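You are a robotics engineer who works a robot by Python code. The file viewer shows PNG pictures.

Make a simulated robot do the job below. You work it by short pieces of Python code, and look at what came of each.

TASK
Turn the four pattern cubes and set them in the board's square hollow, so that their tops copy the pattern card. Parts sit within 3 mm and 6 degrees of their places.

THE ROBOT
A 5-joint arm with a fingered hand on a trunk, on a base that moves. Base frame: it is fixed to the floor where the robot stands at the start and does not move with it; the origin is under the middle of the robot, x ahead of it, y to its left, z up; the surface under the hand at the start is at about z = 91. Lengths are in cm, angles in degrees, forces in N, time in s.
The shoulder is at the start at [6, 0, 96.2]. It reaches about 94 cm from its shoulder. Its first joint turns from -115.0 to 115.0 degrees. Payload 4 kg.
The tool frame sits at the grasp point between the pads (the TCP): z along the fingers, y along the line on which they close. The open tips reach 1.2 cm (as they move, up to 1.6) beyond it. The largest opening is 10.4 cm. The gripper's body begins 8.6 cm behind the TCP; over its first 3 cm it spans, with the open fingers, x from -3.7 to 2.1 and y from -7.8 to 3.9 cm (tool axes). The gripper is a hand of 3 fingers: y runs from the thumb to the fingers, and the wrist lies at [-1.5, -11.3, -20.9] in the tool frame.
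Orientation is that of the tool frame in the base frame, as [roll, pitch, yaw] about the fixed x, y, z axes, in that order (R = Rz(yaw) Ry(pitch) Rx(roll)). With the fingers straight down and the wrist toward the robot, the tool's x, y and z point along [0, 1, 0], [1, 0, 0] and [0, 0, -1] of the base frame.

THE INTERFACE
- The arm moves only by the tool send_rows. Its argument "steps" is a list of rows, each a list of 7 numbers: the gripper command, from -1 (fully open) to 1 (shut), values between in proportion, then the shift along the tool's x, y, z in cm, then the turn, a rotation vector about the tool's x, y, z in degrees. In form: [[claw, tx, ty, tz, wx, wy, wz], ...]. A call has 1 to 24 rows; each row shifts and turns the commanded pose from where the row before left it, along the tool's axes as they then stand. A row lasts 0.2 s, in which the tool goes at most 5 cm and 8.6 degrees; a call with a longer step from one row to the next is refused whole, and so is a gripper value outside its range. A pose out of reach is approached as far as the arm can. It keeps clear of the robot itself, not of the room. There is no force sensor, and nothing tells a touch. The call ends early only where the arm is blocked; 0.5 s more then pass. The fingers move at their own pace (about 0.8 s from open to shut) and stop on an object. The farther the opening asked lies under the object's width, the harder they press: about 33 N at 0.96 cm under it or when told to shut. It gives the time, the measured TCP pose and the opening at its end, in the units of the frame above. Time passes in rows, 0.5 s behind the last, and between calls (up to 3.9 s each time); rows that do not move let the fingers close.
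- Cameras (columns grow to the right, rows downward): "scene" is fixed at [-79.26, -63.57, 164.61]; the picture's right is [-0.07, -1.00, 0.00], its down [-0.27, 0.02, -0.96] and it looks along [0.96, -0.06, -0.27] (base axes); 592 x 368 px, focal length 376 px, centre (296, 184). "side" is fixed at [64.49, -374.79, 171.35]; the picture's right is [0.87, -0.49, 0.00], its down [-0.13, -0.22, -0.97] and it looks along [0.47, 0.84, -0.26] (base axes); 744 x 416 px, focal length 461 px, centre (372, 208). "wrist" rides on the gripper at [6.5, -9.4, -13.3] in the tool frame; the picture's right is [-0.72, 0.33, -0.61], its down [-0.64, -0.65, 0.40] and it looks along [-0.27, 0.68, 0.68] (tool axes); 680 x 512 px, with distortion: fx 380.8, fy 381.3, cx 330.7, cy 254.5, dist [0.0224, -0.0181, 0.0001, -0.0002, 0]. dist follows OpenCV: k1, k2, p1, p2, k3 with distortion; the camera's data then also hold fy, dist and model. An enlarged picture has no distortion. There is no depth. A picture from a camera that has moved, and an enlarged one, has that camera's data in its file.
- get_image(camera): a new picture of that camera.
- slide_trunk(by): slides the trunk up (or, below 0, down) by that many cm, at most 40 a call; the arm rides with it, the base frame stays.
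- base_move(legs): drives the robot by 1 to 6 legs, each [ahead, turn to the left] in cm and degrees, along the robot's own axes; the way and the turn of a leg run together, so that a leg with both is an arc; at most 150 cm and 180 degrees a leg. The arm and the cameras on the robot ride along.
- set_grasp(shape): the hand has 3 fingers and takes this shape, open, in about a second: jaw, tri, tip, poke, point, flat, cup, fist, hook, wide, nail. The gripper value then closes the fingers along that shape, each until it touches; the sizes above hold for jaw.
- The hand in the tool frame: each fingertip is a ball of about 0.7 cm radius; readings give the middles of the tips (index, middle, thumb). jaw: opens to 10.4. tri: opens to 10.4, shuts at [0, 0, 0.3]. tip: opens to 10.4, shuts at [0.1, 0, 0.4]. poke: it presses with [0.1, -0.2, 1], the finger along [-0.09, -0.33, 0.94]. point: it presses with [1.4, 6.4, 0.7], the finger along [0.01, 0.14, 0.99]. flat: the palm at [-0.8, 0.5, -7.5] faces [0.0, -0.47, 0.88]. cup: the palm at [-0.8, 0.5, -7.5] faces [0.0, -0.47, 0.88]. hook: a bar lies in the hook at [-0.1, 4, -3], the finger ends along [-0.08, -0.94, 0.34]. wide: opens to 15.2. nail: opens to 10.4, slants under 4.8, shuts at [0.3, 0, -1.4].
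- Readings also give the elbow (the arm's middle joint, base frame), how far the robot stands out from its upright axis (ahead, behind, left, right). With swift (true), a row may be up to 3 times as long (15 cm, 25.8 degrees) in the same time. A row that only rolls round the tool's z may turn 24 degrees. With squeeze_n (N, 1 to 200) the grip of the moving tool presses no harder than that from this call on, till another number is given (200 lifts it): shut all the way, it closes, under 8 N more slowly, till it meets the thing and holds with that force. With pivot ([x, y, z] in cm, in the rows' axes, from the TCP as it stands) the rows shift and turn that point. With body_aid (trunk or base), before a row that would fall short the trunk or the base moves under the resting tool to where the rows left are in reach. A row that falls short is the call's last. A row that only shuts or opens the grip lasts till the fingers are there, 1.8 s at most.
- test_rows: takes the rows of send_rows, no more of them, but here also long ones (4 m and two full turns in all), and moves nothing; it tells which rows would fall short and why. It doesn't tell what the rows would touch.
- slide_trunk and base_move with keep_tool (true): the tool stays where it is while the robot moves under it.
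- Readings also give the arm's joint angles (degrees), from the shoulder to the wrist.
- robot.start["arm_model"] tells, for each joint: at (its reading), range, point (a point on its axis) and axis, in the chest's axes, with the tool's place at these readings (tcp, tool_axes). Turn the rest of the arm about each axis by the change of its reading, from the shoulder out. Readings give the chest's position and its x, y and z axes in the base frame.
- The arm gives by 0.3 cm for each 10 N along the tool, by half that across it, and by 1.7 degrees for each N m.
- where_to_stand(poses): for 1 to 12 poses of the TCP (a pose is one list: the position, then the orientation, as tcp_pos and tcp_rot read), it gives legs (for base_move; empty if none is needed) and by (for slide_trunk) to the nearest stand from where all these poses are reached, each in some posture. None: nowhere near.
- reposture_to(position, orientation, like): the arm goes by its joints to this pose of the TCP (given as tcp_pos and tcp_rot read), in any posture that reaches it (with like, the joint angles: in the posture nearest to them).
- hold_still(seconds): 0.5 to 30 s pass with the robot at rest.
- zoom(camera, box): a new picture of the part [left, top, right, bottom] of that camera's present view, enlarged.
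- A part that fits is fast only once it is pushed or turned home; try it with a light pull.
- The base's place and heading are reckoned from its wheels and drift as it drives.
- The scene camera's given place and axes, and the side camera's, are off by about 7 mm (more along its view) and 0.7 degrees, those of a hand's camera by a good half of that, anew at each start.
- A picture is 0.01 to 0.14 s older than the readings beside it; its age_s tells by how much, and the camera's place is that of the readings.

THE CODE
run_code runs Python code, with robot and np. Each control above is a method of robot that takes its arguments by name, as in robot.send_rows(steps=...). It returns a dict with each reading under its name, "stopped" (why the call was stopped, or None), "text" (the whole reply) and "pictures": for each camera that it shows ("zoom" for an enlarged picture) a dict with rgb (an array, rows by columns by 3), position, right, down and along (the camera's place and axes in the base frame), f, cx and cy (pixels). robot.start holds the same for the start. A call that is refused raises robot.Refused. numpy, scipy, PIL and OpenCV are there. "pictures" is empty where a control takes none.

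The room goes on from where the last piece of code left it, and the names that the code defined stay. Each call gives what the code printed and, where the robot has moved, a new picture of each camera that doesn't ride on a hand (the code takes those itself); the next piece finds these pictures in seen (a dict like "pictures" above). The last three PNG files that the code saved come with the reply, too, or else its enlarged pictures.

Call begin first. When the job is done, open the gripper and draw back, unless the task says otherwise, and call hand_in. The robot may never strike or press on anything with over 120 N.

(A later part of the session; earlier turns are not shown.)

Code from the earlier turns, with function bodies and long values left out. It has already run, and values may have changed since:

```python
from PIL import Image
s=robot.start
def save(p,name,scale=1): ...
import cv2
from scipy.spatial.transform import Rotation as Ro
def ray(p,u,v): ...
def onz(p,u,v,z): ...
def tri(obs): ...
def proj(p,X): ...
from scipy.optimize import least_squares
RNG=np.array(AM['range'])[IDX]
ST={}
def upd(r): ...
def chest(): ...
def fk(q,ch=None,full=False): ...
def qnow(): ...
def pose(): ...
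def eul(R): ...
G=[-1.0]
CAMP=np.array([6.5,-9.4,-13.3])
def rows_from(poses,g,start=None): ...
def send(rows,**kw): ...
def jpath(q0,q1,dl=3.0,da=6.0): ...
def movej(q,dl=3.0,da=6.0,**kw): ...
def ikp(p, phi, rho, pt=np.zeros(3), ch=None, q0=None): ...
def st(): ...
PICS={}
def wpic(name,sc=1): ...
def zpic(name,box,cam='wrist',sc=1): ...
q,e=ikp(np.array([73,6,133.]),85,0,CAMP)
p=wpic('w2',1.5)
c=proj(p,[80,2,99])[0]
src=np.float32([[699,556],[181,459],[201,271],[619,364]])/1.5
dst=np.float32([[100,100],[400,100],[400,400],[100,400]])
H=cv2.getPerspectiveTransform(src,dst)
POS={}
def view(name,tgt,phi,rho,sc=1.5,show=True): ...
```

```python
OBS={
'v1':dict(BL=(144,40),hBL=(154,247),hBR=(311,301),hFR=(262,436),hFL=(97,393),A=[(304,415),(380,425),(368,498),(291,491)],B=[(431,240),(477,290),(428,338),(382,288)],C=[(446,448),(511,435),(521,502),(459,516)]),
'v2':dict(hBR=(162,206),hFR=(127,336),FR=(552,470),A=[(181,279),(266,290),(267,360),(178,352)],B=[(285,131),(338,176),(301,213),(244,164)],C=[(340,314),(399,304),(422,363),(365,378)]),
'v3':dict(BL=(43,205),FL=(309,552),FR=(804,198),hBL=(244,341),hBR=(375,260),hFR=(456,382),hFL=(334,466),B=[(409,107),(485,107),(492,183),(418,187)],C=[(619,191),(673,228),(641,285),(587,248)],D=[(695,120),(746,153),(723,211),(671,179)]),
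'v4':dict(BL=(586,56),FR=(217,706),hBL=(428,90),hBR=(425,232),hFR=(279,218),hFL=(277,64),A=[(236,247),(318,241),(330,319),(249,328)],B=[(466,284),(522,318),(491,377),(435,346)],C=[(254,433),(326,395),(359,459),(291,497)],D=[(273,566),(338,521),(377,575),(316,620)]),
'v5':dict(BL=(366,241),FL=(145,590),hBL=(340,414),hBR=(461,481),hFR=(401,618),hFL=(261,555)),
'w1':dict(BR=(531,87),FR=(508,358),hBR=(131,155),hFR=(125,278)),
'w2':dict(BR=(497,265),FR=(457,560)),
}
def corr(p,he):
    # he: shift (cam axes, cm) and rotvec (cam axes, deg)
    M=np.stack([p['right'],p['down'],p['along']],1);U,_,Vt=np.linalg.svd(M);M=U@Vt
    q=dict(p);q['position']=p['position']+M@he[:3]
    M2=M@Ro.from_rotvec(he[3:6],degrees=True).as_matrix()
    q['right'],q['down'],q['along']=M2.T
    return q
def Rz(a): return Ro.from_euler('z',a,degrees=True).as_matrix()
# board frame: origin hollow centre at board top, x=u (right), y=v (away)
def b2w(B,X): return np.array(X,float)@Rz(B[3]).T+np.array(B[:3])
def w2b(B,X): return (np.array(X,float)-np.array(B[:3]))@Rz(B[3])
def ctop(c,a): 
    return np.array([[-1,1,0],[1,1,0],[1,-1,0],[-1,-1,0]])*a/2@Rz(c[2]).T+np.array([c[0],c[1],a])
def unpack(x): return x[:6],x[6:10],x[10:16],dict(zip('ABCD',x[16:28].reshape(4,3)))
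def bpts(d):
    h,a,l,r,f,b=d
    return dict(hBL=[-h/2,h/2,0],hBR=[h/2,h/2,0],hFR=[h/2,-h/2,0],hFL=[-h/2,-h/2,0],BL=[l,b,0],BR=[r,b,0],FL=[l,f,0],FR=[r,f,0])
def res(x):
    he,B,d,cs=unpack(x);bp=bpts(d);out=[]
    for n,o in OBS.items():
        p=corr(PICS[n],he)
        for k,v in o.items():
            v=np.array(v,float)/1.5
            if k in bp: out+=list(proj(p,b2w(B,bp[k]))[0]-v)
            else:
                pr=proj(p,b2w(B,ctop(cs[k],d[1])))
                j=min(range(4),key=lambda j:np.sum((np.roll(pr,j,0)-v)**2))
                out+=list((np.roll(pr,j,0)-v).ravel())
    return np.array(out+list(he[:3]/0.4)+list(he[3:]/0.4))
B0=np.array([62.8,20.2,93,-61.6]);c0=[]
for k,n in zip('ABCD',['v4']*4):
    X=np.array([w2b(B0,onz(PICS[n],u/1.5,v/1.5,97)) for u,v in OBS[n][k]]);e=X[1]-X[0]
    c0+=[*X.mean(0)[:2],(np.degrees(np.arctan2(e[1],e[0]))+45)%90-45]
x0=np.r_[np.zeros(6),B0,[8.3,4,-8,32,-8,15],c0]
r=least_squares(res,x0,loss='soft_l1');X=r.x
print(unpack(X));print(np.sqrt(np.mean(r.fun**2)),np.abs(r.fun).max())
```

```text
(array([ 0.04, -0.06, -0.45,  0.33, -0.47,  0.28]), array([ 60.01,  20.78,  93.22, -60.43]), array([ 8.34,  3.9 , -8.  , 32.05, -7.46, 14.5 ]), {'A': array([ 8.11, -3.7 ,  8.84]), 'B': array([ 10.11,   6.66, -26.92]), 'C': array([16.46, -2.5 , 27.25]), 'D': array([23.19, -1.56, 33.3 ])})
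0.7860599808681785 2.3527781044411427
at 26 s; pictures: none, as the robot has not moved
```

```python
from scipy.ndimage import map_coordinates,gaussian_filter
from PIL import ImageDraw
HANDPOLY=np.array([(500,360),(545,320),(585,295),(650,270),(680,240),(760,238),(870,275),(1020,300),(1020,768),(930,768),(770,560),(640,645),(570,670),(510,720),(410,765),(355,745),(360,690),(400,640),(440,605),(500,565),(535,500),(570,440),(535,410),(505,385)])/1.5
def cube_edges(c,R,a,cam):
    # visible edges of cube centre c, rotation R
    E=[]
    for ax in range(3):
        i,j=[k for k in range(3) if k!=ax]
        for si in(-1,1):
            for sj in(-1,1):
                m=R[:,i]*si*a/2+R[:,j]*sj*a/2
                vi=np.dot(cam-(c+m),R[:,i]*si)/np.linalg.norm(cam-c);vj=np.dot(cam-(c+m),R[:,j]*sj)/np.linalg.norm(cam-c)
                if max(vi,vj)>0: E.append(((ax,i,j,si,sj),vi,vj))
    return E
def cube_edge_pts(key,ts,a):
    ax,i,j,si,sj=key;P=np.zeros((len(ts),3));P[:,ax]=(np.array(ts)-0.5)*a;P[:,i]=si*a/2;P[:,j]=sj*a/2
    return P
def blocked(cam,X,boxes):
    out=np.zeros(len(X),bool)
    for c,R,h in boxes:
        o=R.T@(cam-c);D=(X-cam)@R
        with np.errstate(divide='ignore',invalid='ignore'):
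            t1=(-h-o)/D;t2=(h-o)/D
        tn=np.minimum(t1,t2).max(1);tf=np.maximum(t1,t2).min(1)
        out|=(tn<tf)&(tn<0.999)&(tf>0)
    return out
def findedge(p,uv,nrm,rad,thr=4,sm=0.7):
    key='_f%.1f'%sm
    if key not in p: p[key]=[gaussian_filter(p['rgb'][:,:,k].astype(float),sm) for k in range(3)]
    ss=np.arange(-rad-0.5,rad+0.51,0.25);tg=np.stack([-nrm[:,1],nrm[:,0]],1)
    prof=0
    for o in(-1.5,0,1.5):
        pts=uv[:,None,:]+nrm[:,None,:]*ss[None,:,None]+tg[:,None,:]*o
        prof=prof+np.stack([map_coordinates(p[key][k],[pts[...,1],pts[...,0]],order=1,mode='nearest') for k in range(3)],-1)/3
    g=np.linalg.norm(prof[:,4:]-prof[:,:-4],axis=-1);sc=ss[2:-2]
    k=g.argmax(1);ok=(g.max(1)>thr)&(k>0)&(k<len(sc)-1)
    off=np.zeros(len(uv))
    for n in range(len(uv)):
        w=np.clip(g[n]-0.6*g[n,k[n]],0,None)*(np.abs(sc-sc[k[n]])<2)
        off[n]=(w*sc).sum()/max(w.sum(),1e-9)
    H,W=p['rgb'].shape[:2]
    ok&=(uv[:,0]>4)&(uv[:,0]<W-5)&(uv[:,1]>4)&(uv[:,1]<H-5)
    return uv+nrm*off[:,None],ok
def inhand(uv,poly=HANDPOLY): return np.array([cv2.pointPolygonTest(poly.astype(np.float32),(float(u),float(v)),False)>=0 for u,v in uv])
BE=[('hBL','hBR'),('hBR','hFR'),('hFR','hFL'),('hFL','hBL'),('BL','BR'),('BL','FL'),('FL','FR'),('FR','BR')]
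def model_pts(item,B,d,cs):
    kind,key,ts=item
    if kind=='b':
        bp=bpts(d);a,b=np.array(bp[key[0]]),np.array(bp[key[1]]);return b2w(B,a+(b-a)*np.array(ts)[:,None])
    c=cs[kind];z0=c[3] if len(c)>3 else 0
    return b2w(B,cube_edge_pts(key,ts,d[1])@Rz(c[2]).T+np.array([c[0],c[1],z0+d[1]/2]))
def gather(p,raw,B,d,cs,rad,extra=[],poly=HANDPOLY,be=BE):
    cam=p['position'];items=[('b',k,np.linspace(0.08,0.92,14 if k[0][0]=='h' else 24)) for k in be]
    boxes={k:(b2w(B,[c[0],c[1],(c[3] if len(c)>3 else 0)+d[1]/2]),Rz(B[3]+c[2]),np.ones(3)*(d[1]/2+0.25)) for k,c in cs.items()}
    boxes['card']=(b2w(B,[24,9,5.6]),Rz(B[3]),np.array([7.3,4.2,5.8]))
    for k in cs:
        for key,vi,vj in cube_edges(boxes[k][0],boxes[k][1],d[1],cam):
            sil=min(vi,vj)<0
            if (sil and max(vi,vj)>0.2) or (not sil and min(vi,vj)>0.2): items.append((k,key,np.linspace(0.15,0.85,7)))
    out=[]
    for it in items:
        Xw=model_pts(it,B,d,cs)
        if np.min((Xw-cam)@p['along'])<2: continue
        uv=proj(p,Xw);t=np.gradient(uv,axis=0);t/=np.linalg.norm(t,axis=1)[:,None];n=np.stack([-t[:,1],t[:,0]],1)
        e,ok=findedge(raw,uv,n,rad)
        ok&=~blocked(cam,Xw,[b for k,b in boxes.items() if k!=it[0]]+extra)
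        if poly is not None: ok&=~inhand(uv,poly)
        if ok.sum()>=3: out.append(((it[0],it[1],it[2][ok]),e[ok],n[ok]))
    return out
def overlay(p,raw,B,d,cs,name,box=None,sc=1.5,E=None):
    im=Image.fromarray(raw['rgb']);box=box or [0,0,im.width,im.height]
    im=im.crop(box);im=im.resize((int(im.width*sc),int(im.height*sc)),Image.LANCZOS);dr=ImageDraw.Draw(im)
    f=lambda uv:[((u+0.5-box[0])*sc,(v+0.5-box[1])*sc) for u,v in uv]
    for k in BE: dr.line(f(proj(p,model_pts(('b',k,np.linspace(0,1,12)),B,d,cs))),fill=(0,255,0))
    for k,c in cs.items():
        for key,vi,vj in cube_edges(b2w(B,[c[0],c[1],(c[3] if len(c)>3 else 0)+d[1]/2]),Rz(B[3]+c[2]),d[1],p['position']):
            dr.line(f(proj(p,model_pts((k,key,np.linspace(0,1,3)),B,d,cs))),fill=(255,0,255))
    for it,e,n in E or []:
        for u,v in f(e): dr.ellipse([u-1,v-1,u+1,v+1],fill=(255,255,255))
    im.save(name)
names=list(OBS)
x=np.r_[X,np.zeros(6*len(names))]
for rad in(3,2,2):
    he,B,d,cs=unpack(x);dv=x[28:].reshape(-1,6)
    EE={n:gather(corr(PICS[n],he+dv[i]),PICS[n],B,d,cs,rad) for i,n in enumerate(names)}
    def res2(x):
        he,B,d,cs=unpack(x);dv=x[28:].reshape(-1,6);out=[]
        for i,n in enumerate(names):
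            p=corr(PICS[n],he+dv[i])
            for it,e,nn in EE[n]: out+=list(((proj(p,model_pts(it,B,d,cs))-e)*nn).sum(1)/0.5)
        return np.r_[out,he[:3]/0.4,he[3:]/0.4,(dv/np.array([.05,.05,.05,.1,.1,.1])).ravel()]
    r=least_squares(res2,x,loss='soft_l1');x=r.x
    print(unpack(x),np.median(np.abs(r.fun))*0.5,len(r.fun))
print(x[28:].reshape(-1,6))
he,B,d,cs=unpack(x);dv=x[28:].reshape(-1,6)
overlay(corr(PICS['v4'],he+dv[3]),PICS['v4'],B,d,cs,'o1.png',[120,0,420,480],2.5,EE['v4'])
overlay(corr(PICS['v2'],he+dv[1]),PICS['v2'],B,d,cs,'o2.png',[0,50,400,330],2.5,EE['v2'])
```

```text
(array([ 0.01, -0.08, -0.3 ,  0.22, -0.54,  0.49]), array([ 59.96,  20.82,  93.31, -60.73]), array([ 8.23,  3.92, -7.96, 31.89, -7.45, 14.44]), {'A': array([ 8.09, -3.71,  8.88]), 'B': array([ 10.08,   6.58, -26.39]), 'C': array([16.38, -2.53, 28.05]), 'D': array([23.04, -1.55, 33.85])}) 0.1529499744909711 1387
(array([ 0.  , -0.1 , -0.26,  0.22, -0.56,  0.48]), array([ 59.96,  20.82,  93.32, -60.72]), array([ 8.22,  3.91, -7.96, 31.85, -7.44, 14.42]), {'A': array([ 8.08, -3.71,  9.12]), 'B': array([ 10.06,   6.56, -26.31]), 'C': array([16.36, -2.53, 28.1 ]), 'D': array([23.01, -1.56, 33.86])}) 0.1565648707112916 1415
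(array([ 0.  , -0.1 , -0.26,  0.22, -0.56,  0.47]), array([ 59.96,  20.82,  93.32, -60.71]), array([ 8.22,  3.91, -7.96, 31.85, -7.44, 14.42]), {'A': array([ 8.08, -3.71,  9.12]), 'B': array([ 10.06,   6.56, -26.3 ]), 'C': array([16.36, -2.53, 28.1 ]), 'D': array([23.01, -1.56, 33.82])}) 0.15613295927156678 1415
[[-0.05  0.02 -0.09 -0.19  0.02 -0.08]
 [-0.14 -0.01  0.03 -0.03 -0.01  0.07]
 [ 0.01  0.01  0.14  0.    0.16  0.03]
 [ 0.02  0.01 -0.06  0.2  -0.06  0.1 ]
 [ 0.02 -0.01 -0.02  0.06  0.06 -0.  ]
 [ 0.02 -0.01  0.03  0.02 -0.16  0.01]
 [ 0.02 -0.03 -0.   -0.04 -0.03 -0.16]]
at 26 s; pictures: o1.png, o2.png
```

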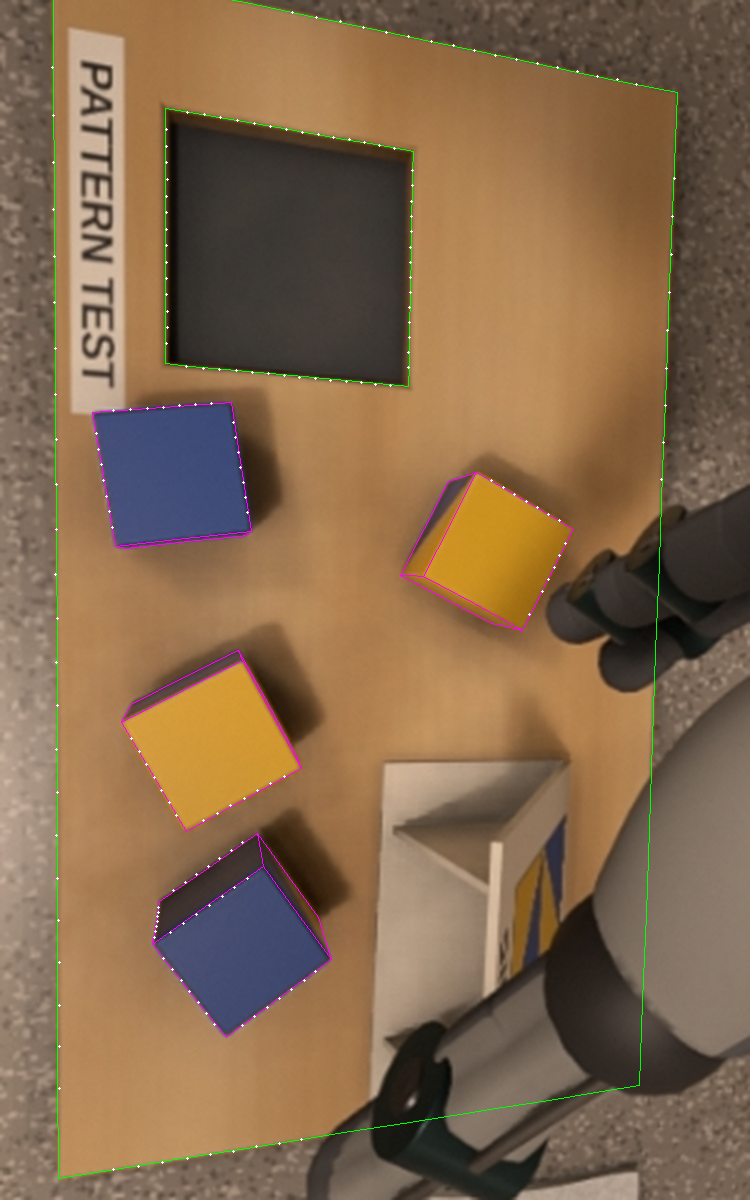

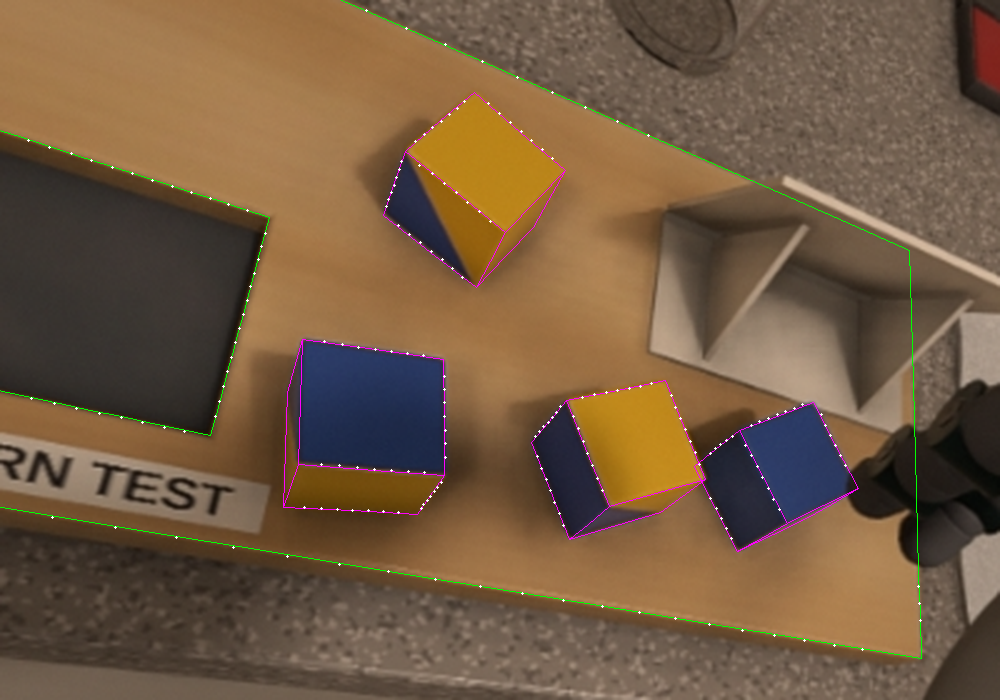

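```python
HE=he.copy();BRD=B.copy();DIM=d.copy();CS={k:list(v) for k,v in cs.items()}
def grip(g,n=3,**kw):
    G[0]=g;return send([[g,0,0,0,0,0,0]]*n,**kw)
q,e=ikp(np.array([52,2,114.]),53.13,0);print(q,e);movej(q);st()
TIPS={}
for g in(-0.6,-0.3,-0.1,0.05,0.25):
    r=grip(g);TIPS[g]=(r['gripper_width'],r['fingertips']);print(g,TIPS[g])
c=proj(s['pictures']['side'],np.array(ST['tcp_pos'])+[0,0,8])[0]
zpic('hs',[c[0]-40,c[1]-22,c[0]+40,c[1]+23],'side',1.4)
c=proj(s['pictures']['scene'],np.array(ST['tcp_pos'])+[0,0,10])[0]
zpic('hc',[c[0]-64,c[1]-40,c[0]+64,c[1]+40],'scene',1.7)
wpic('hw',1.5);st()
```

```text
[ -0.64   8.61 130.65   3.88   0.  ] 2.1391321343824536e-14
t 28.2 tcp [52.1, 1.65, 114.14] [179.8, 0.2, 90.6] q [ -0.2   8.4 130.9   3.5  -0.4] w 10.37 chest [-0.01, -0.01, 126.37] base [0.17, 0.14, 0.1]
-0.6 (8.47, [[0.58, 4.94, 0.35], [-1.13, 4.79, 0.35], [0.08, -5.01, 0.3]])
-0.3 (6.86, [[0.6, 4.05, 0.4], [-1.09, 3.95, 0.45], [0.0, -4.12, 0.38]])
-0.1 (5.65, [[0.57, 3.47, 0.44], [-1.1, 3.57, 0.39], [0.01, -3.59, 0.37]])
0.05 (4.68, [[0.59, 3.22, 0.36], [-1.17, 3.22, 0.47], [0.01, -3.23, 0.3]])
0.25 (3.84, [[0.67, 2.64, 0.45], [-1.16, 2.64, 0.46], [-0.01, -2.81, 0.32]])
t 34.7 tcp [52.08, 1.64, 114.16] [179.7, 0.2, 90.6] q [ -0.2   8.4 130.9   3.5  -0.4] w 3.84 chest [-0.03, -0.02, 126.37] base [0.17, 0.14, 0.1]
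at 35 s; pictures: scene, side, hs.png, hc.png, hw.png
```

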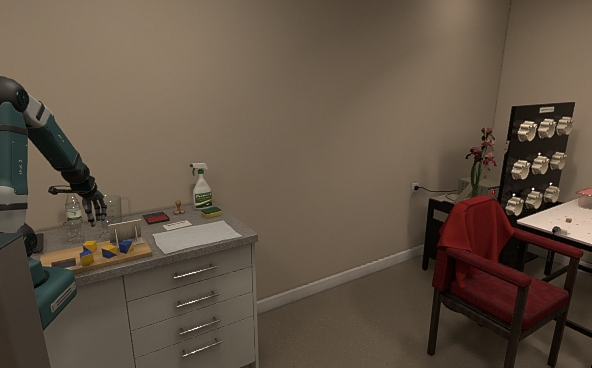

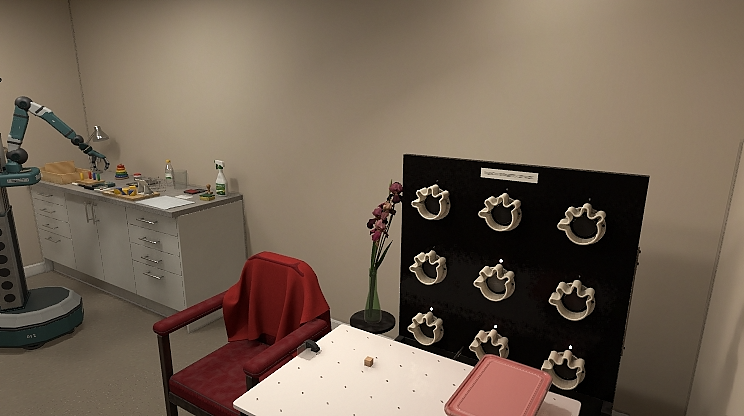

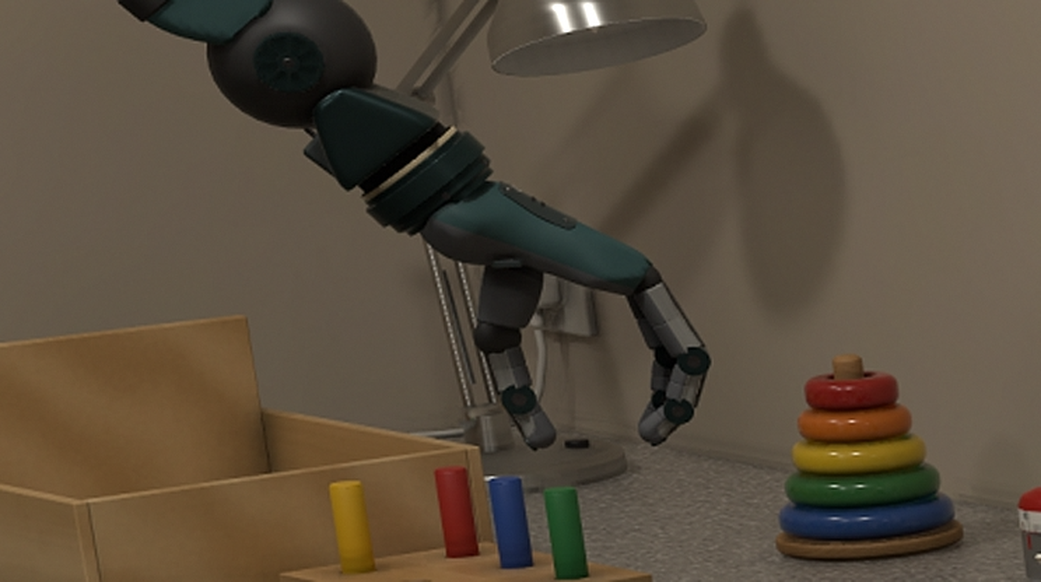

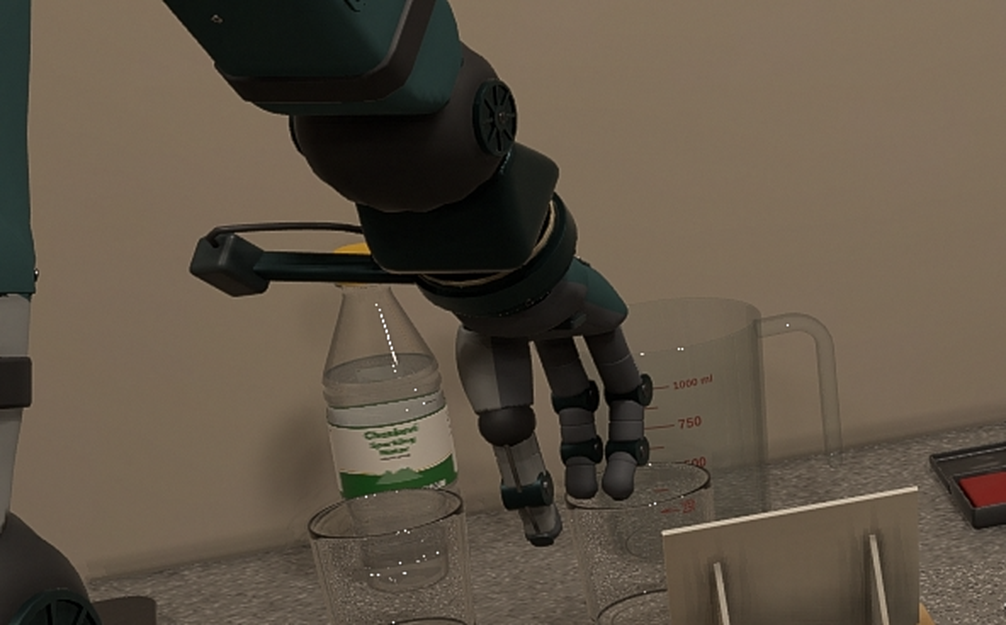

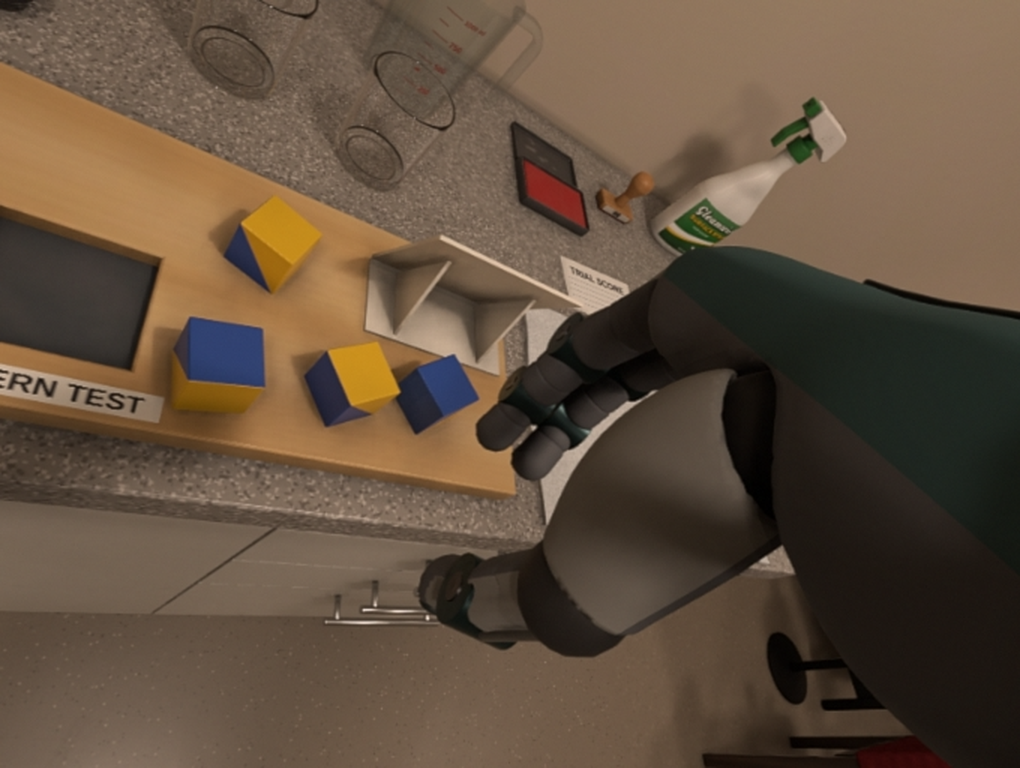

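```python
def cp(n): return corr(PICS[n],HE)
print('edge',w2b(BRD,onz(cp('v4'),160/1.5,100/1.5,91.3)),w2b(BRD,onz(cp('v4'),165/1.5,700/1.5,91.3)))
for a,b in [((366,561),(326,621)),((402,555),(360,608))]:
    Xh,e=tri([(cp('v2'),a[0]/1.5,a[1]/1.5),(cp('hw'),b[0]/1.5,b[1]/1.5)]);print('handle',w2b(BRD,Xh),e)
for nm,o in dict(cardTL=[('v2',471,182),('v4',477,505),('w2',274,357),('v3',657,43)],cardTR=[('v2',639,260),('w2',524,400),('w1',563,175)],plateFL=[('v2',390,286),('v4',410,457),('v3',572,152)],plateBL=[('v2',400,199),('v4',521,457),('v3',514,40)],glass1=[('v1',596,110),('v2',405,78),('hw',371,157),('w2',330,78)],glass2=[('v5',578,225),('hw',232,62)],watch=[('v3',120,458),('v5',172,355)],watch2=[('v3',210,578),('v5',62,500)]).items():
    Xh,e=tri([(cp(n),u/1.5,v/1.5) for n,u,v in o]);print(nm,w2b(BRD,Xh),np.round(e,2))
print('base',w2b(BRD,[0.17,0.14,0]),0.1-BRD[3])
view('v6',[50,14,118],72,0,show=False) if False else None
q,e=ikp(np.array([50,12,122.]),70,0,CAMP);print(q,e,fk(q)[0]);movej(q);robot.hold_still(seconds=0.5)
p=wpic('v6',1.5)
uv=proj(corr(p,HE),b2w(BRD,[[-5,-5,0],[5,-5,0],[5,5,0],[-5,5,0]]));c=uv.mean(0);print(uv)
zpic('v6z',[c[0]-100,c[1]-75,c[0]+100,c[1]+75],sc=1.5);st()
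```

```text
edge [ -1.83 -10.22  -2.02] [ 32.36 -10.28  -2.02]
handle [ 38.99 -10.46 -54.31] [0.05923133278361818, 0.05923133278361707]
handle [ 40.14 -10.04 -44.63] [0.40026961440240233, 0.4002696144024043]
cardTL [18.04  4.69 10.76] [0.17 0.05 0.   0.15]
cardTR [30.92  4.36 11.  ] [0.05 0.12 0.1 ]
plateFL [18.07  3.56 -0.01] [0.11 0.06 0.07]
plateBL [18.21 10.76  0.25] [0.08 0.03 0.1 ]
glass1 [18.47 24.94 -1.91] [0.15 0.19 0.13 0.15]
glass2 [ 5.19 27.69 -1.9 ] [0.06 0.06]
watch [-12.77   2.54  -0.81] [0.12 0.12]
watch2 [-12.87  -5.43  -0.54] [0. 0.]
base [-11.22 -62.26 -93.32] 60.8096748538324
[ -5.17  28.48 111.1   20.43   0.  ] 4.8841738066824975e-14 [ 55.67   5.99 106.53]
[[ 27.75 195.35]
 [191.41 242.57]
 [223.99 128.77]
 [ 84.43  68.82]]
t 36.0 tcp [55.49, 6.18, 106.48] [-162.7, 0.0, 95.5] q [ -5.5  28.7 111.2  20.4   0.1] w 3.9 chest [-0.04, -0.02, 126.37] base [0.17, 0.14, 0.1]
at 36 s; pictures: scene, side, v6.png, v6z.png
```

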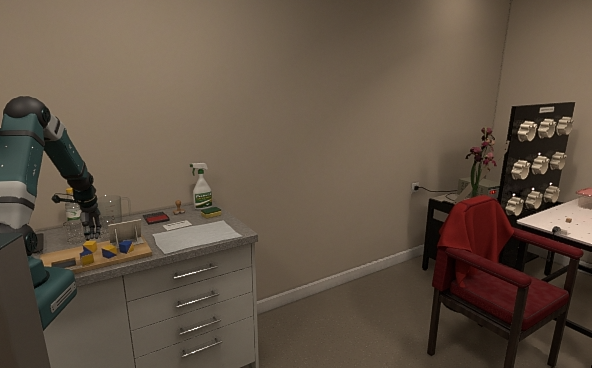

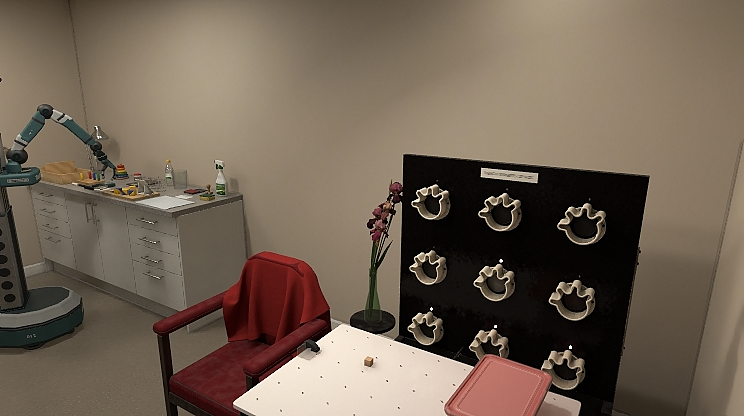

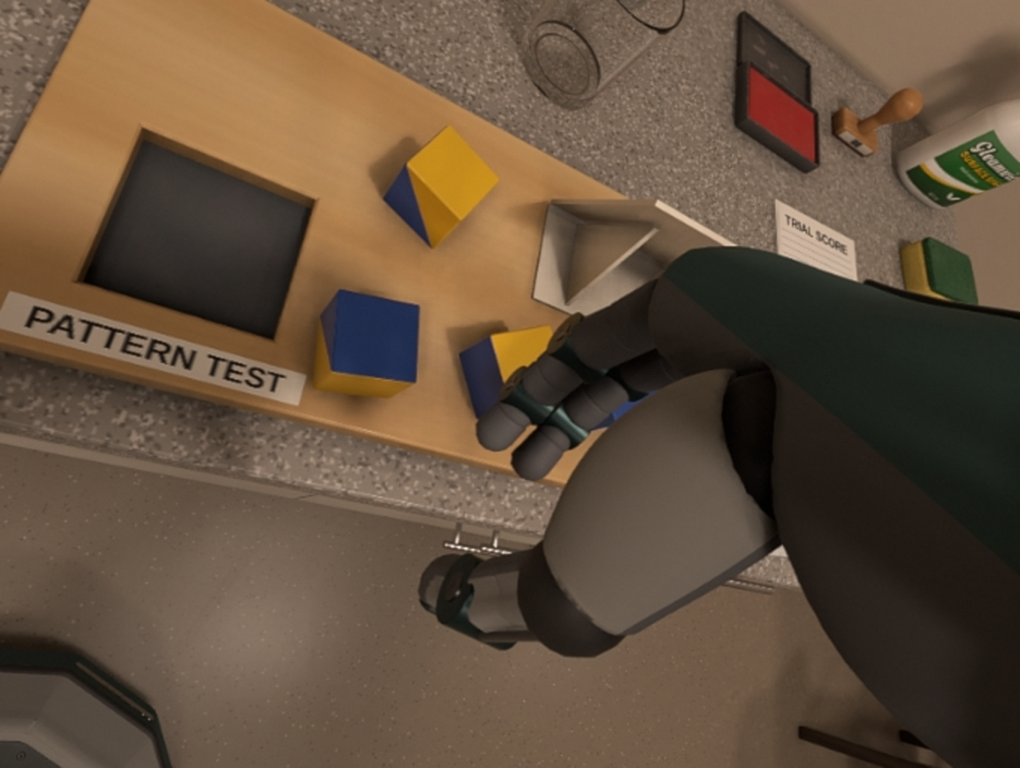

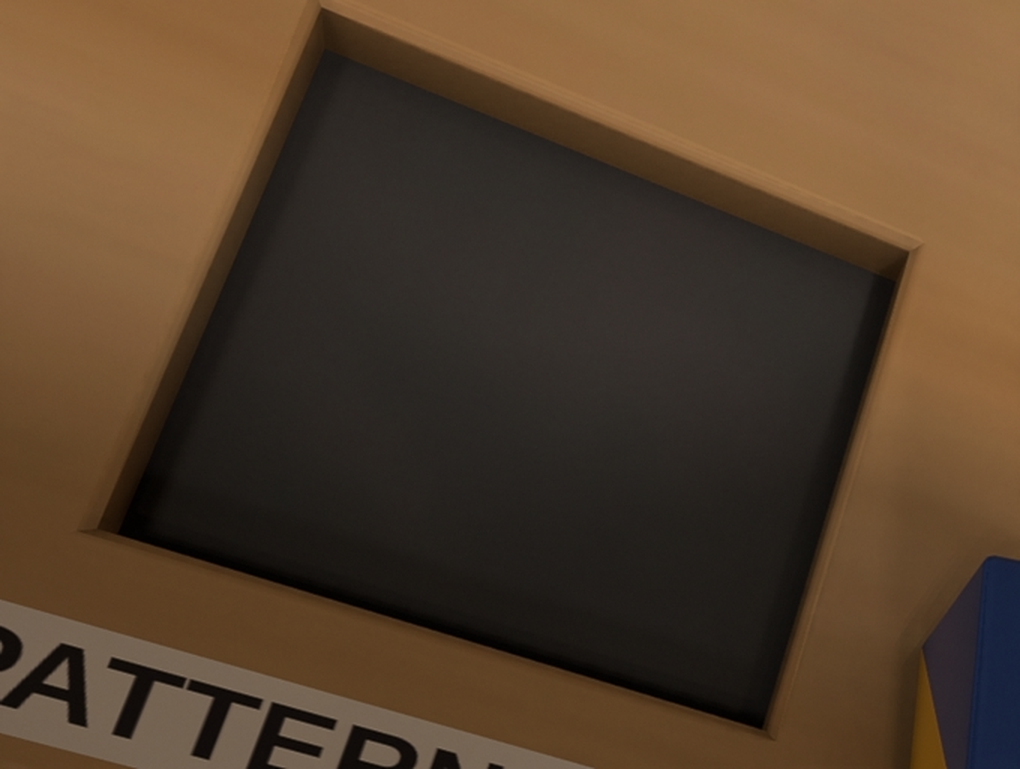

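```python
CH=0.15
def bpts(d):
    h,a,l,r,f,b=d
    return dict(hBL=[-h/2,h/2,-CH],hBR=[h/2,h/2,-CH],hFR=[h/2,-h/2,-CH],hFL=[-h/2,-h/2,-CH],BL=[l,b,0],BR=[r,b,0],FL=[l,f,0],FR=[r,f,0])
names=list(OBS)+['hw','v6']
HANDPOLY=np.array([(468,430),(500,375),(545,320),(585,295),(650,270),(680,240),(760,238),(870,275),(1020,300),(1020,768),(930,768),(770,560),(640,645),(570,670),(510,720),(410,765),(355,745),(360,690),(400,640),(410,570),(440,545),(520,535),(530,490),(505,470)])/1.5
x=np.r_[x[:28],np.zeros(6*len(names))]
for rad in(3,2):
    he,B,d,cs=unpack(x);dv=x[28:].reshape(-1,6)
    EE={n:gather(corr(PICS[n],he+dv[i]),PICS[n],B,d,cs,rad,poly=HANDPOLY) for i,n in enumerate(names)}
    r=least_squares(res2,x,loss='soft_l1');x=r.x
    print(unpack(x),np.median(np.abs(r.fun))*0.5,len(r.fun))
he,B,d,cs=unpack(x);dv=x[28:].reshape(-1,6);print(dv)
HE=he.copy();BRD=B.copy();DIM=d.copy();CS={k:list(v) for k,v in cs.items()}
pz=corr(PICS['v6z'],he+dv[-1])
f=lambda u,v,z:w2b(BRD,onz(pz,(u+.5)/1.5-.5,(v+.5)/1.5-.5,BRD[2]+z))
for uv in[(322,9),(909,251),(766,729),(99,530)]:print('inner',f(*uv,-CH))
for uv in[(922,243),(774,740),(79,530)]:print('outer',f(*uv,0))
for z_ in(-0.8,-1.0,-1.2,-1.4):print(z_,f(325,49,z_),f(895,281,z_))
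```

```text
(array([-0.09, -0.1 , -0.14,  0.18, -0.5 ,  0.55]), array([ 59.99,  20.84,  93.21, -60.81]), array([ 8.24,  3.91, -7.93, 31.86, -7.47, 14.38]), {'A': array([ 8.1 , -3.72,  8.97]), 'B': array([ 10.07,   6.54, -26.84]), 'C': array([16.36, -2.54, 27.97]), 'D': array([23.01, -1.57, 33.62])}) 0.15751070691606678 1798
(array([-0.08, -0.09, -0.15,  0.18, -0.49,  0.54]), array([ 59.98,  20.84,  93.22, -60.79]), array([ 8.24,  3.91, -7.93, 31.86, -7.47, 14.38]), {'A': array([ 8.1 , -3.72,  8.99]), 'B': array([ 10.07,   6.54, -26.84]), 'C': array([16.37, -2.54, 28.04]), 'D': array([23.01, -1.57, 33.59])}) 0.1563049989296053 1808
[[-0.02  0.03 -0.07 -0.17 -0.03 -0.04]
 [-0.15  0.02  0.01 -0.01 -0.02 -0.01]
 [-0.   -0.02  0.15  0.02  0.17  0.08]
 [ 0.03 -0.   -0.05  0.2  -0.09  0.1 ]
 [-0.01 -0.02 -0.01  0.03  0.1  -0.03]
 [-0.01 -0.01  0.03  0.03 -0.14  0.02]
 [ 0.01 -0.04 -0.01 -0.08 -0.02 -0.17]
 [ 0.03 -0.01  0.07 -0.01  0.16  0.01]
 [ 0.01  0.1  -0.04  0.01 -0.05  0.01]]
inner [-4.08  4.09 -0.15]
inner [ 4.13  4.12 -0.15]
inner [ 4.13 -4.08 -0.15]
inner [-4.07 -4.12 -0.15]
outer [4.27 4.26 0.  ]
outer [ 4.27 -4.25  0.  ]
outer [-4.23 -4.24  0.  ]
-0.8 [-4.01  3.89 -0.8 ] [ 4.1  3.9 -0.8]
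-1.0 [-4.05  4.01 -1.  ] [ 4.11  4.02 -1.  ]
-1.2 [-4.09  4.12 -1.2 ] [ 4.12  4.13 -1.2 ]
-1.4 [-4.13  4.24 -1.4 ] [ 4.14  4.25 -1.4 ]
at 36 s; pictures: none, as the robot has not moved
```

```python
def ikv(p,vt,vw,pt=np.zeros(3),q0=None,ch=None):
    vt=np.array(vt,float);vw=np.array(vw,float);pt=np.array(pt,float)
    def f(q):
        P,R=fk(q,ch);return np.r_[P+R@pt-p,(R@vt-vw)*30]
    q0=np.clip(qnow() if q0 is None else q0,RNG[:,0]+0.1,RNG[:,1]-0.1)
    r=least_squares(f,q0,bounds=(RNG[:,0],RNG[:,1]));return r.x,float(np.linalg.norm(r.fun))
def inb():
    bx,by,bh=ST['robot x, y, heading'];c,C=chest()
    print('base in board',w2b(BRD,[bx,by,0])[:2],'heading',round(bh-BRD[3],2),'shoulder',w2b(BRD,c+C@[6,0,0]),'tcp',w2b(BRD,ST['tcp_pos']))
def shoulder():
    c,C=chest();return w2b(BRD,c+C@[6,0,0])
def coarse(p,raw,B,cs,span=3,dy=4):
    im=raw['rgb'].astype(float);sm=[gaussian_filter(im[:,:,k],2.0) for k in range(3)]
    items=[('b',k,np.linspace(0.1,0.9,10)) for k in BE]
    Pb=np.concatenate([model_pts(it,[0,0,0,0],DIM,cs) for it in items])
    Nb=[]
    for it in items:
        m=model_pts(it,[0,0,0,0],DIM,cs);t=m[-1]-m[0];t/=np.linalg.norm(t);n=np.array([-t[1],t[0],0])
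        ctr=np.array([0,0,0]) if it[1][0][0]=='h' else np.array([12,3,0])
        if n@(m[0]-ctr)<0:n=-n
        Nb+=[n if it[1][0][0]=='h' else -n]*len(m)   # towards the wood
    Nb=np.array(Nb);wood=sm[0]-sm[2]
    mask=np.ones(im.shape[:2],np.uint8);cv2.fillPoly(mask,[HANDPOLY.astype(np.int32)],0)
    best=(-1e9,None)
    for a in np.arange(-dy,dy+.1,1):
        for dx in np.arange(-span,span+.01,0.3):
            for dy_ in np.arange(-span,span+.01,0.3):
                Bc=np.array(B)+[dx,dy_,0,a]
                u1=proj(p,b2w(Bc,Pb+Nb*0.3));u2=proj(p,b2w(Bc,Pb-Nb*0.3))
                g=lambda im_,u:map_coordinates(im_,[u[:,1],u[:,0]],order=0,cval=0)
                sc=np.sum(np.clip(g(wood,u1)-g(wood,u2),-40,40)*g(mask,u1)*g(mask,u2))
                if sc>best[0]:best=(sc,Bc)
    return best[1]
def locate(name,free='',docoarse=False,show=True,extra=[],fixB=False,rads=(5,3,2,2),cs=None):
    global BRD
    raw=PICS[name];B=BRD.copy();cs={k:list(v) for k,v in (CS if cs is None else cs).items()}
    if docoarse: B=coarse(corr(raw,HE),raw,B,cs)
    x=np.r_[B,np.zeros(6),np.array([cs[k][:3] for k in free]).ravel()];xi=x.copy()
    def un(x):
        c2={k:list(v) for k,v in cs.items()}
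        for i,k in enumerate(free): c2[k][:3]=x[10+3*i:13+3*i]
        return x[:4],x[4:10],c2
    for rad in rads:
        B_,dv,c2=un(x);E=gather(corr(raw,HE+dv),raw,B_,DIM,c2,rad,extra,poly=HANDPOLY)
        def f(x):
            B_,dv,c2=un(x);p=corr(raw,HE+dv)
            o=[((proj(p,model_pts(it,B_,DIM,c2))-e)*n).sum(1)/0.5 for it,e,n in E]
            return np.r_[np.concatenate(o),dv/np.array([.05,.05,.05,.1,.1,.1]),(B_[2]-93.22)/0.05,(x[10:]-xi[10:])/np.tile([2,2,20],len(free)),(B_-xi[:4])/(0.003 if fixB else 10)]
        r=least_squares(f,x,loss='soft_l1');x=r.x
    B_,dv,c2=un(x);print(name,'B',B_,'dB',B_-BRD,'dv',dv,'med',round(np.median(np.abs(r.fun))*.5,2),'n',len(r.fun),{k:np.round(c2[k],2).tolist() for k in free})
    if show: overlay(corr(raw,HE+dv),raw,B_,DIM,c2,name+'.png',None,1.5,E)
    BRD=B_.copy()
    for k in free: CS[k]=list(c2[k])
    return dv
def look(name,uvz=(2,-6,33),phi=80,rho=0,**kw):
    q,e=ikp(b2w(BRD,uvz),phi,rho,CAMP);assert e<0.3 and fk(q)[0][2]>106,(q,e,fk(q)[0])
    movej(q);wpic(name);return locate(name,**kw)
q,e=ikp(np.array([52,8,118.]),60,0);movej(q)
r=upd(robot.base_move(legs=[[12.9,0],[0,-60.8],[11.2,0]]));print(r['text']);inb()
q,e=ikp(b2w(BRD,[6,-6,35]),80,0,CAMP);print(q,e,fk(q)[0])
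qs,ps=jpath(qnow(),q);print(len(ps),robot.test_rows(steps=rows_from(ps[::2],G[0]))['text'])
```

```text
time: 43.3
tcp_pos: [52.45, -49.87, 117.89]
tcp_rot: [-173.0, 0.0, 39.4]
gripper_width: 3.93
shape: jaw
fingertips: [[0.67, 2.64, 0.45], [-1.16, 2.64, 0.46], [-0.05, -2.67, 0.31]]
joint angles: [-7.8, 7.4, 0.0, 121.9, 0.0, 20.6, 0.1]
elbow: [26.63, -21.16, 159.49]
trunk travel left (down, up): [-77.7, 21.3]
robot x, y, heading: [18.2, -10.0, -58.7]
stands out: [58.9, 28.6, 32.6, 32.6]
chest position: [18.51, -9.73, 126.49]
chest axes: [[0.5247, -0.8513, -0.0012], [0.8513, 0.5247, -0.0001], [0.0007, -0.001, 1.0]]
base in board [  6.53 -51.52] heading 2.09 shoulder [ 12.44 -50.86  33.26] tcp [ 58.04 -41.08  24.67]
[-85.54  23.54 107.03  39.43   0.  ] 1.557745155927454e-11 [ 62.72   7.97 112.1 ]
22 every row is in reach
fingertips at the last pose, as now bent (base frame): [[65.8, 6.9, 110.8], [66.4, 5.3, 110.8], [61.7, 4.4, 113.2]]
at 43 s; pictures: scene, side
```

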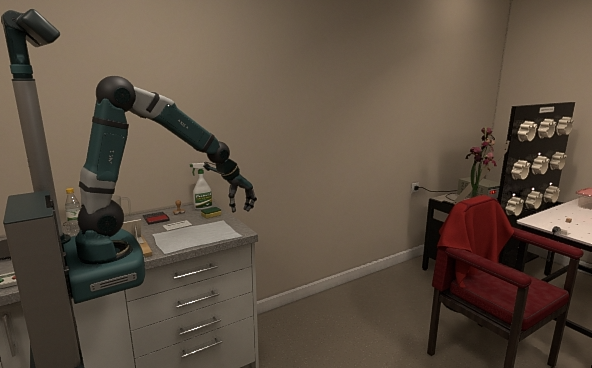

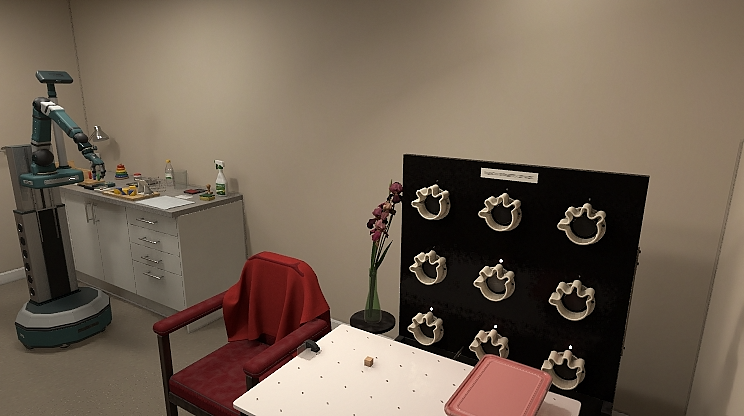

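```python
look('l1',(6,-6,35),80,0,docoarse=True,free='ABC');st();inb()
```

```text
l1 B [ 59.77  21.39  93.2  -60.22] dB [-0.21  0.55 -0.02  0.57] dv [ 0.01 -0.   -0.01  0.03 -0.09  0.02] med 0.12 n 240 {'A': [8.14, -3.75, 9.61], 'B': [10.08, 6.52, -27.16], 'C': [16.35, -2.55, 27.08]}
t 48.2 tcp [62.66, 8.01, 112.07] [-153.1, 0.1, 117.1] q [-85.4  23.4 107.   39.5   0.1] w 3.93 chest [18.48, -9.57, 126.53] base [18.19, -9.99, -58.7]
base in board [  6.59 -51.68] heading 1.52 shoulder [ 12.36 -51.02  33.33] tcp [13.05 -4.14 18.87]
at 48 s; pictures: scene, side, l1.png
```

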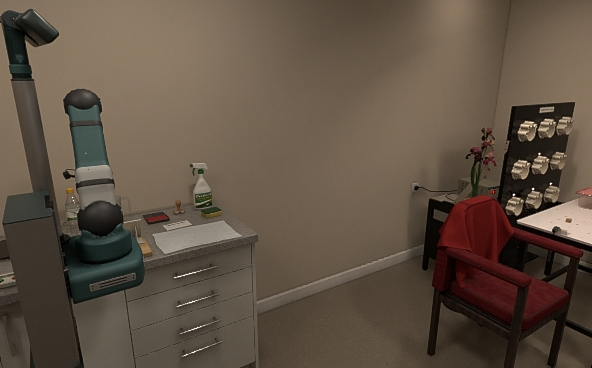

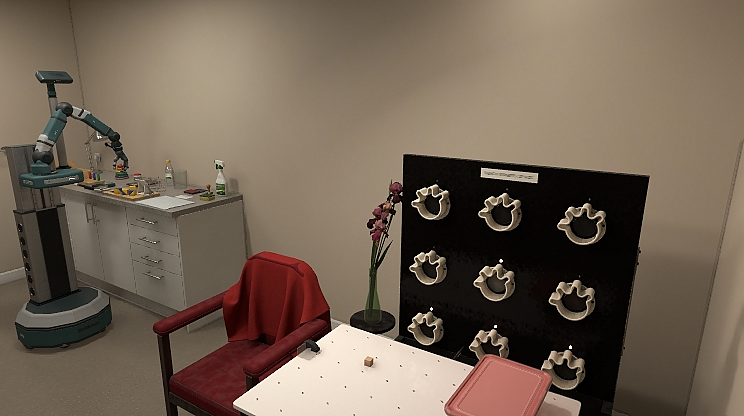

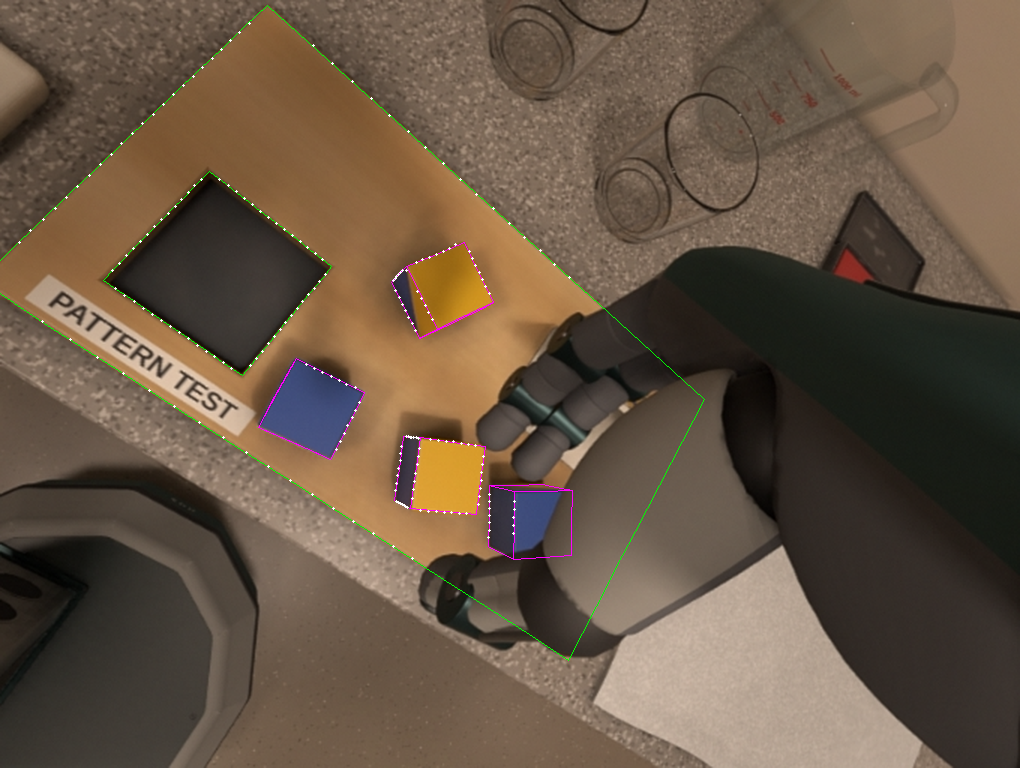

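```python
CS={k:list(v) for k,v in cs.items()}
A_=3.9
def hand_spheres(w):
    t=w/2+0.75;S=[]
    def chain(nm,pts):
        for (a,ra),(b,rb) in zip(pts[:-1],pts[1:]):
            for k in np.linspace(0,1,4): S.append((nm,np.array(a)*(1-k)+np.array(b)*k,ra*(1-k)+rb*k))
    chain('index',[((0.6,t,0.4),.75),((0.6,t+1.3,-0.7),.9),((0.5,t+2.1,-3.2),.95),((0.3,2.6,-7.5),1.0)])
    chain('middle',[((-1.1,t,0.4),.75),((-1.25,t+1.3,-0.7),.9),((-1.5,t+2.1,-3.2),.95),((-2,2.6,-7.5),1.0)])
    chain('thumb',[((0,-t,0.35),.75),((0.2,-t-1,-1.3),.95),((0.5,-t-2,-4.4),1.1),((0.6,-4.3,-7.5),1.6)])
    for xx in(-2.4,0.8):
        for yy in(-6.5,-3,0,2.6): S.append(('palm',np.array([xx,yy,-9.7]),1.4))
    S+=[('ring',np.array([-1.5,-6.2,-14]),3.8),('wrist',np.array([-1.5,-11.3,-20.9]),4.5),('wrist',np.array([-1.5,-8.7,-17.4]),4.2),('cam',np.array([6.8,-10.2,-14.1]),2.2)]
    return S
def obstacles(skip=''):
    O={k:(np.array([c[0],c[1],(c[3] if len(c)>3 else 0)+A_/2]),Rz(c[2]),np.ones(3)*A_/2) for k,c in CS.items() if k not in skip}
    O['board']=(np.array([12,3.45,-1]),np.eye(3),np.array([19.9,10.95,1]))
    O['counter']=(np.array([0,20,-4]),np.eye(3),np.array([100,30.3,2]))
    O['card']=(np.array([24.5,7.3,5.5]),np.eye(3),np.array([6.6,3.7,5.6]))
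    O['glass1']=(np.array([18.5,25,3]),np.eye(3),np.array([4.5,4.5,6]))
    O['glass2']=(np.array([5.2,27.7,3]),np.eye(3),np.array([4.5,4.5,6]))
    O['watch']=(np.array([-19,-1.5,-1]),np.eye(3),np.array([6.6,4.6,1.5]))
    return O
def clear(P,R,w,skip=''):
    out={}
    for nm,c,r in hand_spheres(w):
        X=w2b(BRD,P+R@c)
        for k,(o,Rb,h) in obstacles(skip).items():
            dd=np.abs(Rb.T@(X-o))-h;dist=np.linalg.norm(np.maximum(dd,0))+min(dd.max(),0)-r
            if dist<out.get(k,(1e9,))[0]: out[k]=(round(dist,2),nm)
    return {k:(float(v[0]),v[1]) for k,v in out.items() if v[0]<4}
def dirb(a): return Rz(BRD[3]+a)@np.array([1.,0,0])
def theta(R): return np.degrees(np.arctan2(R[2,0],-R[2,2]))
def seed(Pb,ydeg):
    sh=shoulder();rr=np.degrees(np.arctan2(Pb[1]-sh[1],Pb[0]-sh[0]));psi=(ydeg-rr+180)%360-180
    th=np.arcsin(np.clip(0.75*np.tan(np.radians(psi)),-.97,.97));phi=np.arcsin(0.8*np.cos(th))
    rho=-np.sign(psi)*np.degrees(np.arccos(np.clip(0.75*np.tan(phi),-1,1)))
    return ikp(b2w(BRD,Pb),np.degrees(phi),rho)[0]
def ik_grasp(Pb,ydeg,pt): return ikv(b2w(BRD,Pb),[0,1,0],dirb(ydeg),pt,seed(Pb,ydeg))
def runq(qs,**kw):
    ps=[fk(q) for q in qs];return send(rows_from(ps,G[0]),**kw)
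def vline(q,dz,step=1.5):
    P,R=fk(q);n=max(1,int(np.ceil(abs(dz)/step)));return [(P+np.array([0,0,dz*k/n]),R) for k in range(1,n+1)]
def goto(P,R,step=1.5,da=4,**kw):
    p,R0_=pose();rv=Ro.from_matrix(R0_.T@R).as_rotvec()
    n=max(1,int(np.ceil(max(np.linalg.norm(P-p)/step,np.degrees(np.linalg.norm(rv))/da))))
    return send(rows_from([(p+(P-p)*k/n,R0_@Ro.from_rotvec(rv*k/n).as_matrix()) for k in range(1,n+1)],G[0]),**kw)
def err(P,R):
    p,R_=pose();return (p-P)@Rz(BRD[3]),Ro.from_matrix(R_@R.T).as_rotvec(degrees=True)@Rz(BRD[3])
PTG=np.array([-0.2,0,0.9])
c=CS['D'];qg,e=ik_grasp([c[0],c[1],A_/2],c[2],PTG);Pg,Rg=fk(qg);print(qg,e,'theta',theta(Rg))
for dz in(0,2,4,8,12):print(dz,clear(Pg+[0,0,dz],Rg,5.7,'D'))
qh,e=ik_grasp([c[0],c[1],A_/2+16],c[2],PTG);print(qh,e)
qs,ps=jpath(qnow(),qh)
for P,R in ps[::2]:print(w2b(BRD,P),clear(P,R,5.7))
```

```text
[-71.41  47.51 130.76 -49.7   53.09] 1.5513335429961721e-12 theta 38.691397862828
0 {'C': (0.42, 'thumb'), 'board': (1.03, 'middle'), 'counter': (3.03, 'middle'), 'card': (1.87, 'index')}
2 {'C': (0.57, 'thumb'), 'board': (3.03, 'middle'), 'card': (1.87, 'index')}
4 {'C': (2.11, 'thumb'), 'card': (1.87, 'index')}
8 {'card': (1.94, 'index')}
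12 {}
[-71.4   17.45 137.11 -25.99  53.08] 7.821498072779632e-13
[13.71 -3.54 18.41] {}
[15.03 -2.67 17.37] {}
[16.42 -1.95 16.73] {}
[17.89 -1.44 16.49] {}
[19.41 -1.19 16.66] {}
[20.95 -1.22 17.22] {}
[22.48 -1.59 18.17] {}
at 48 s; pictures: none, as the robot has not moved
```

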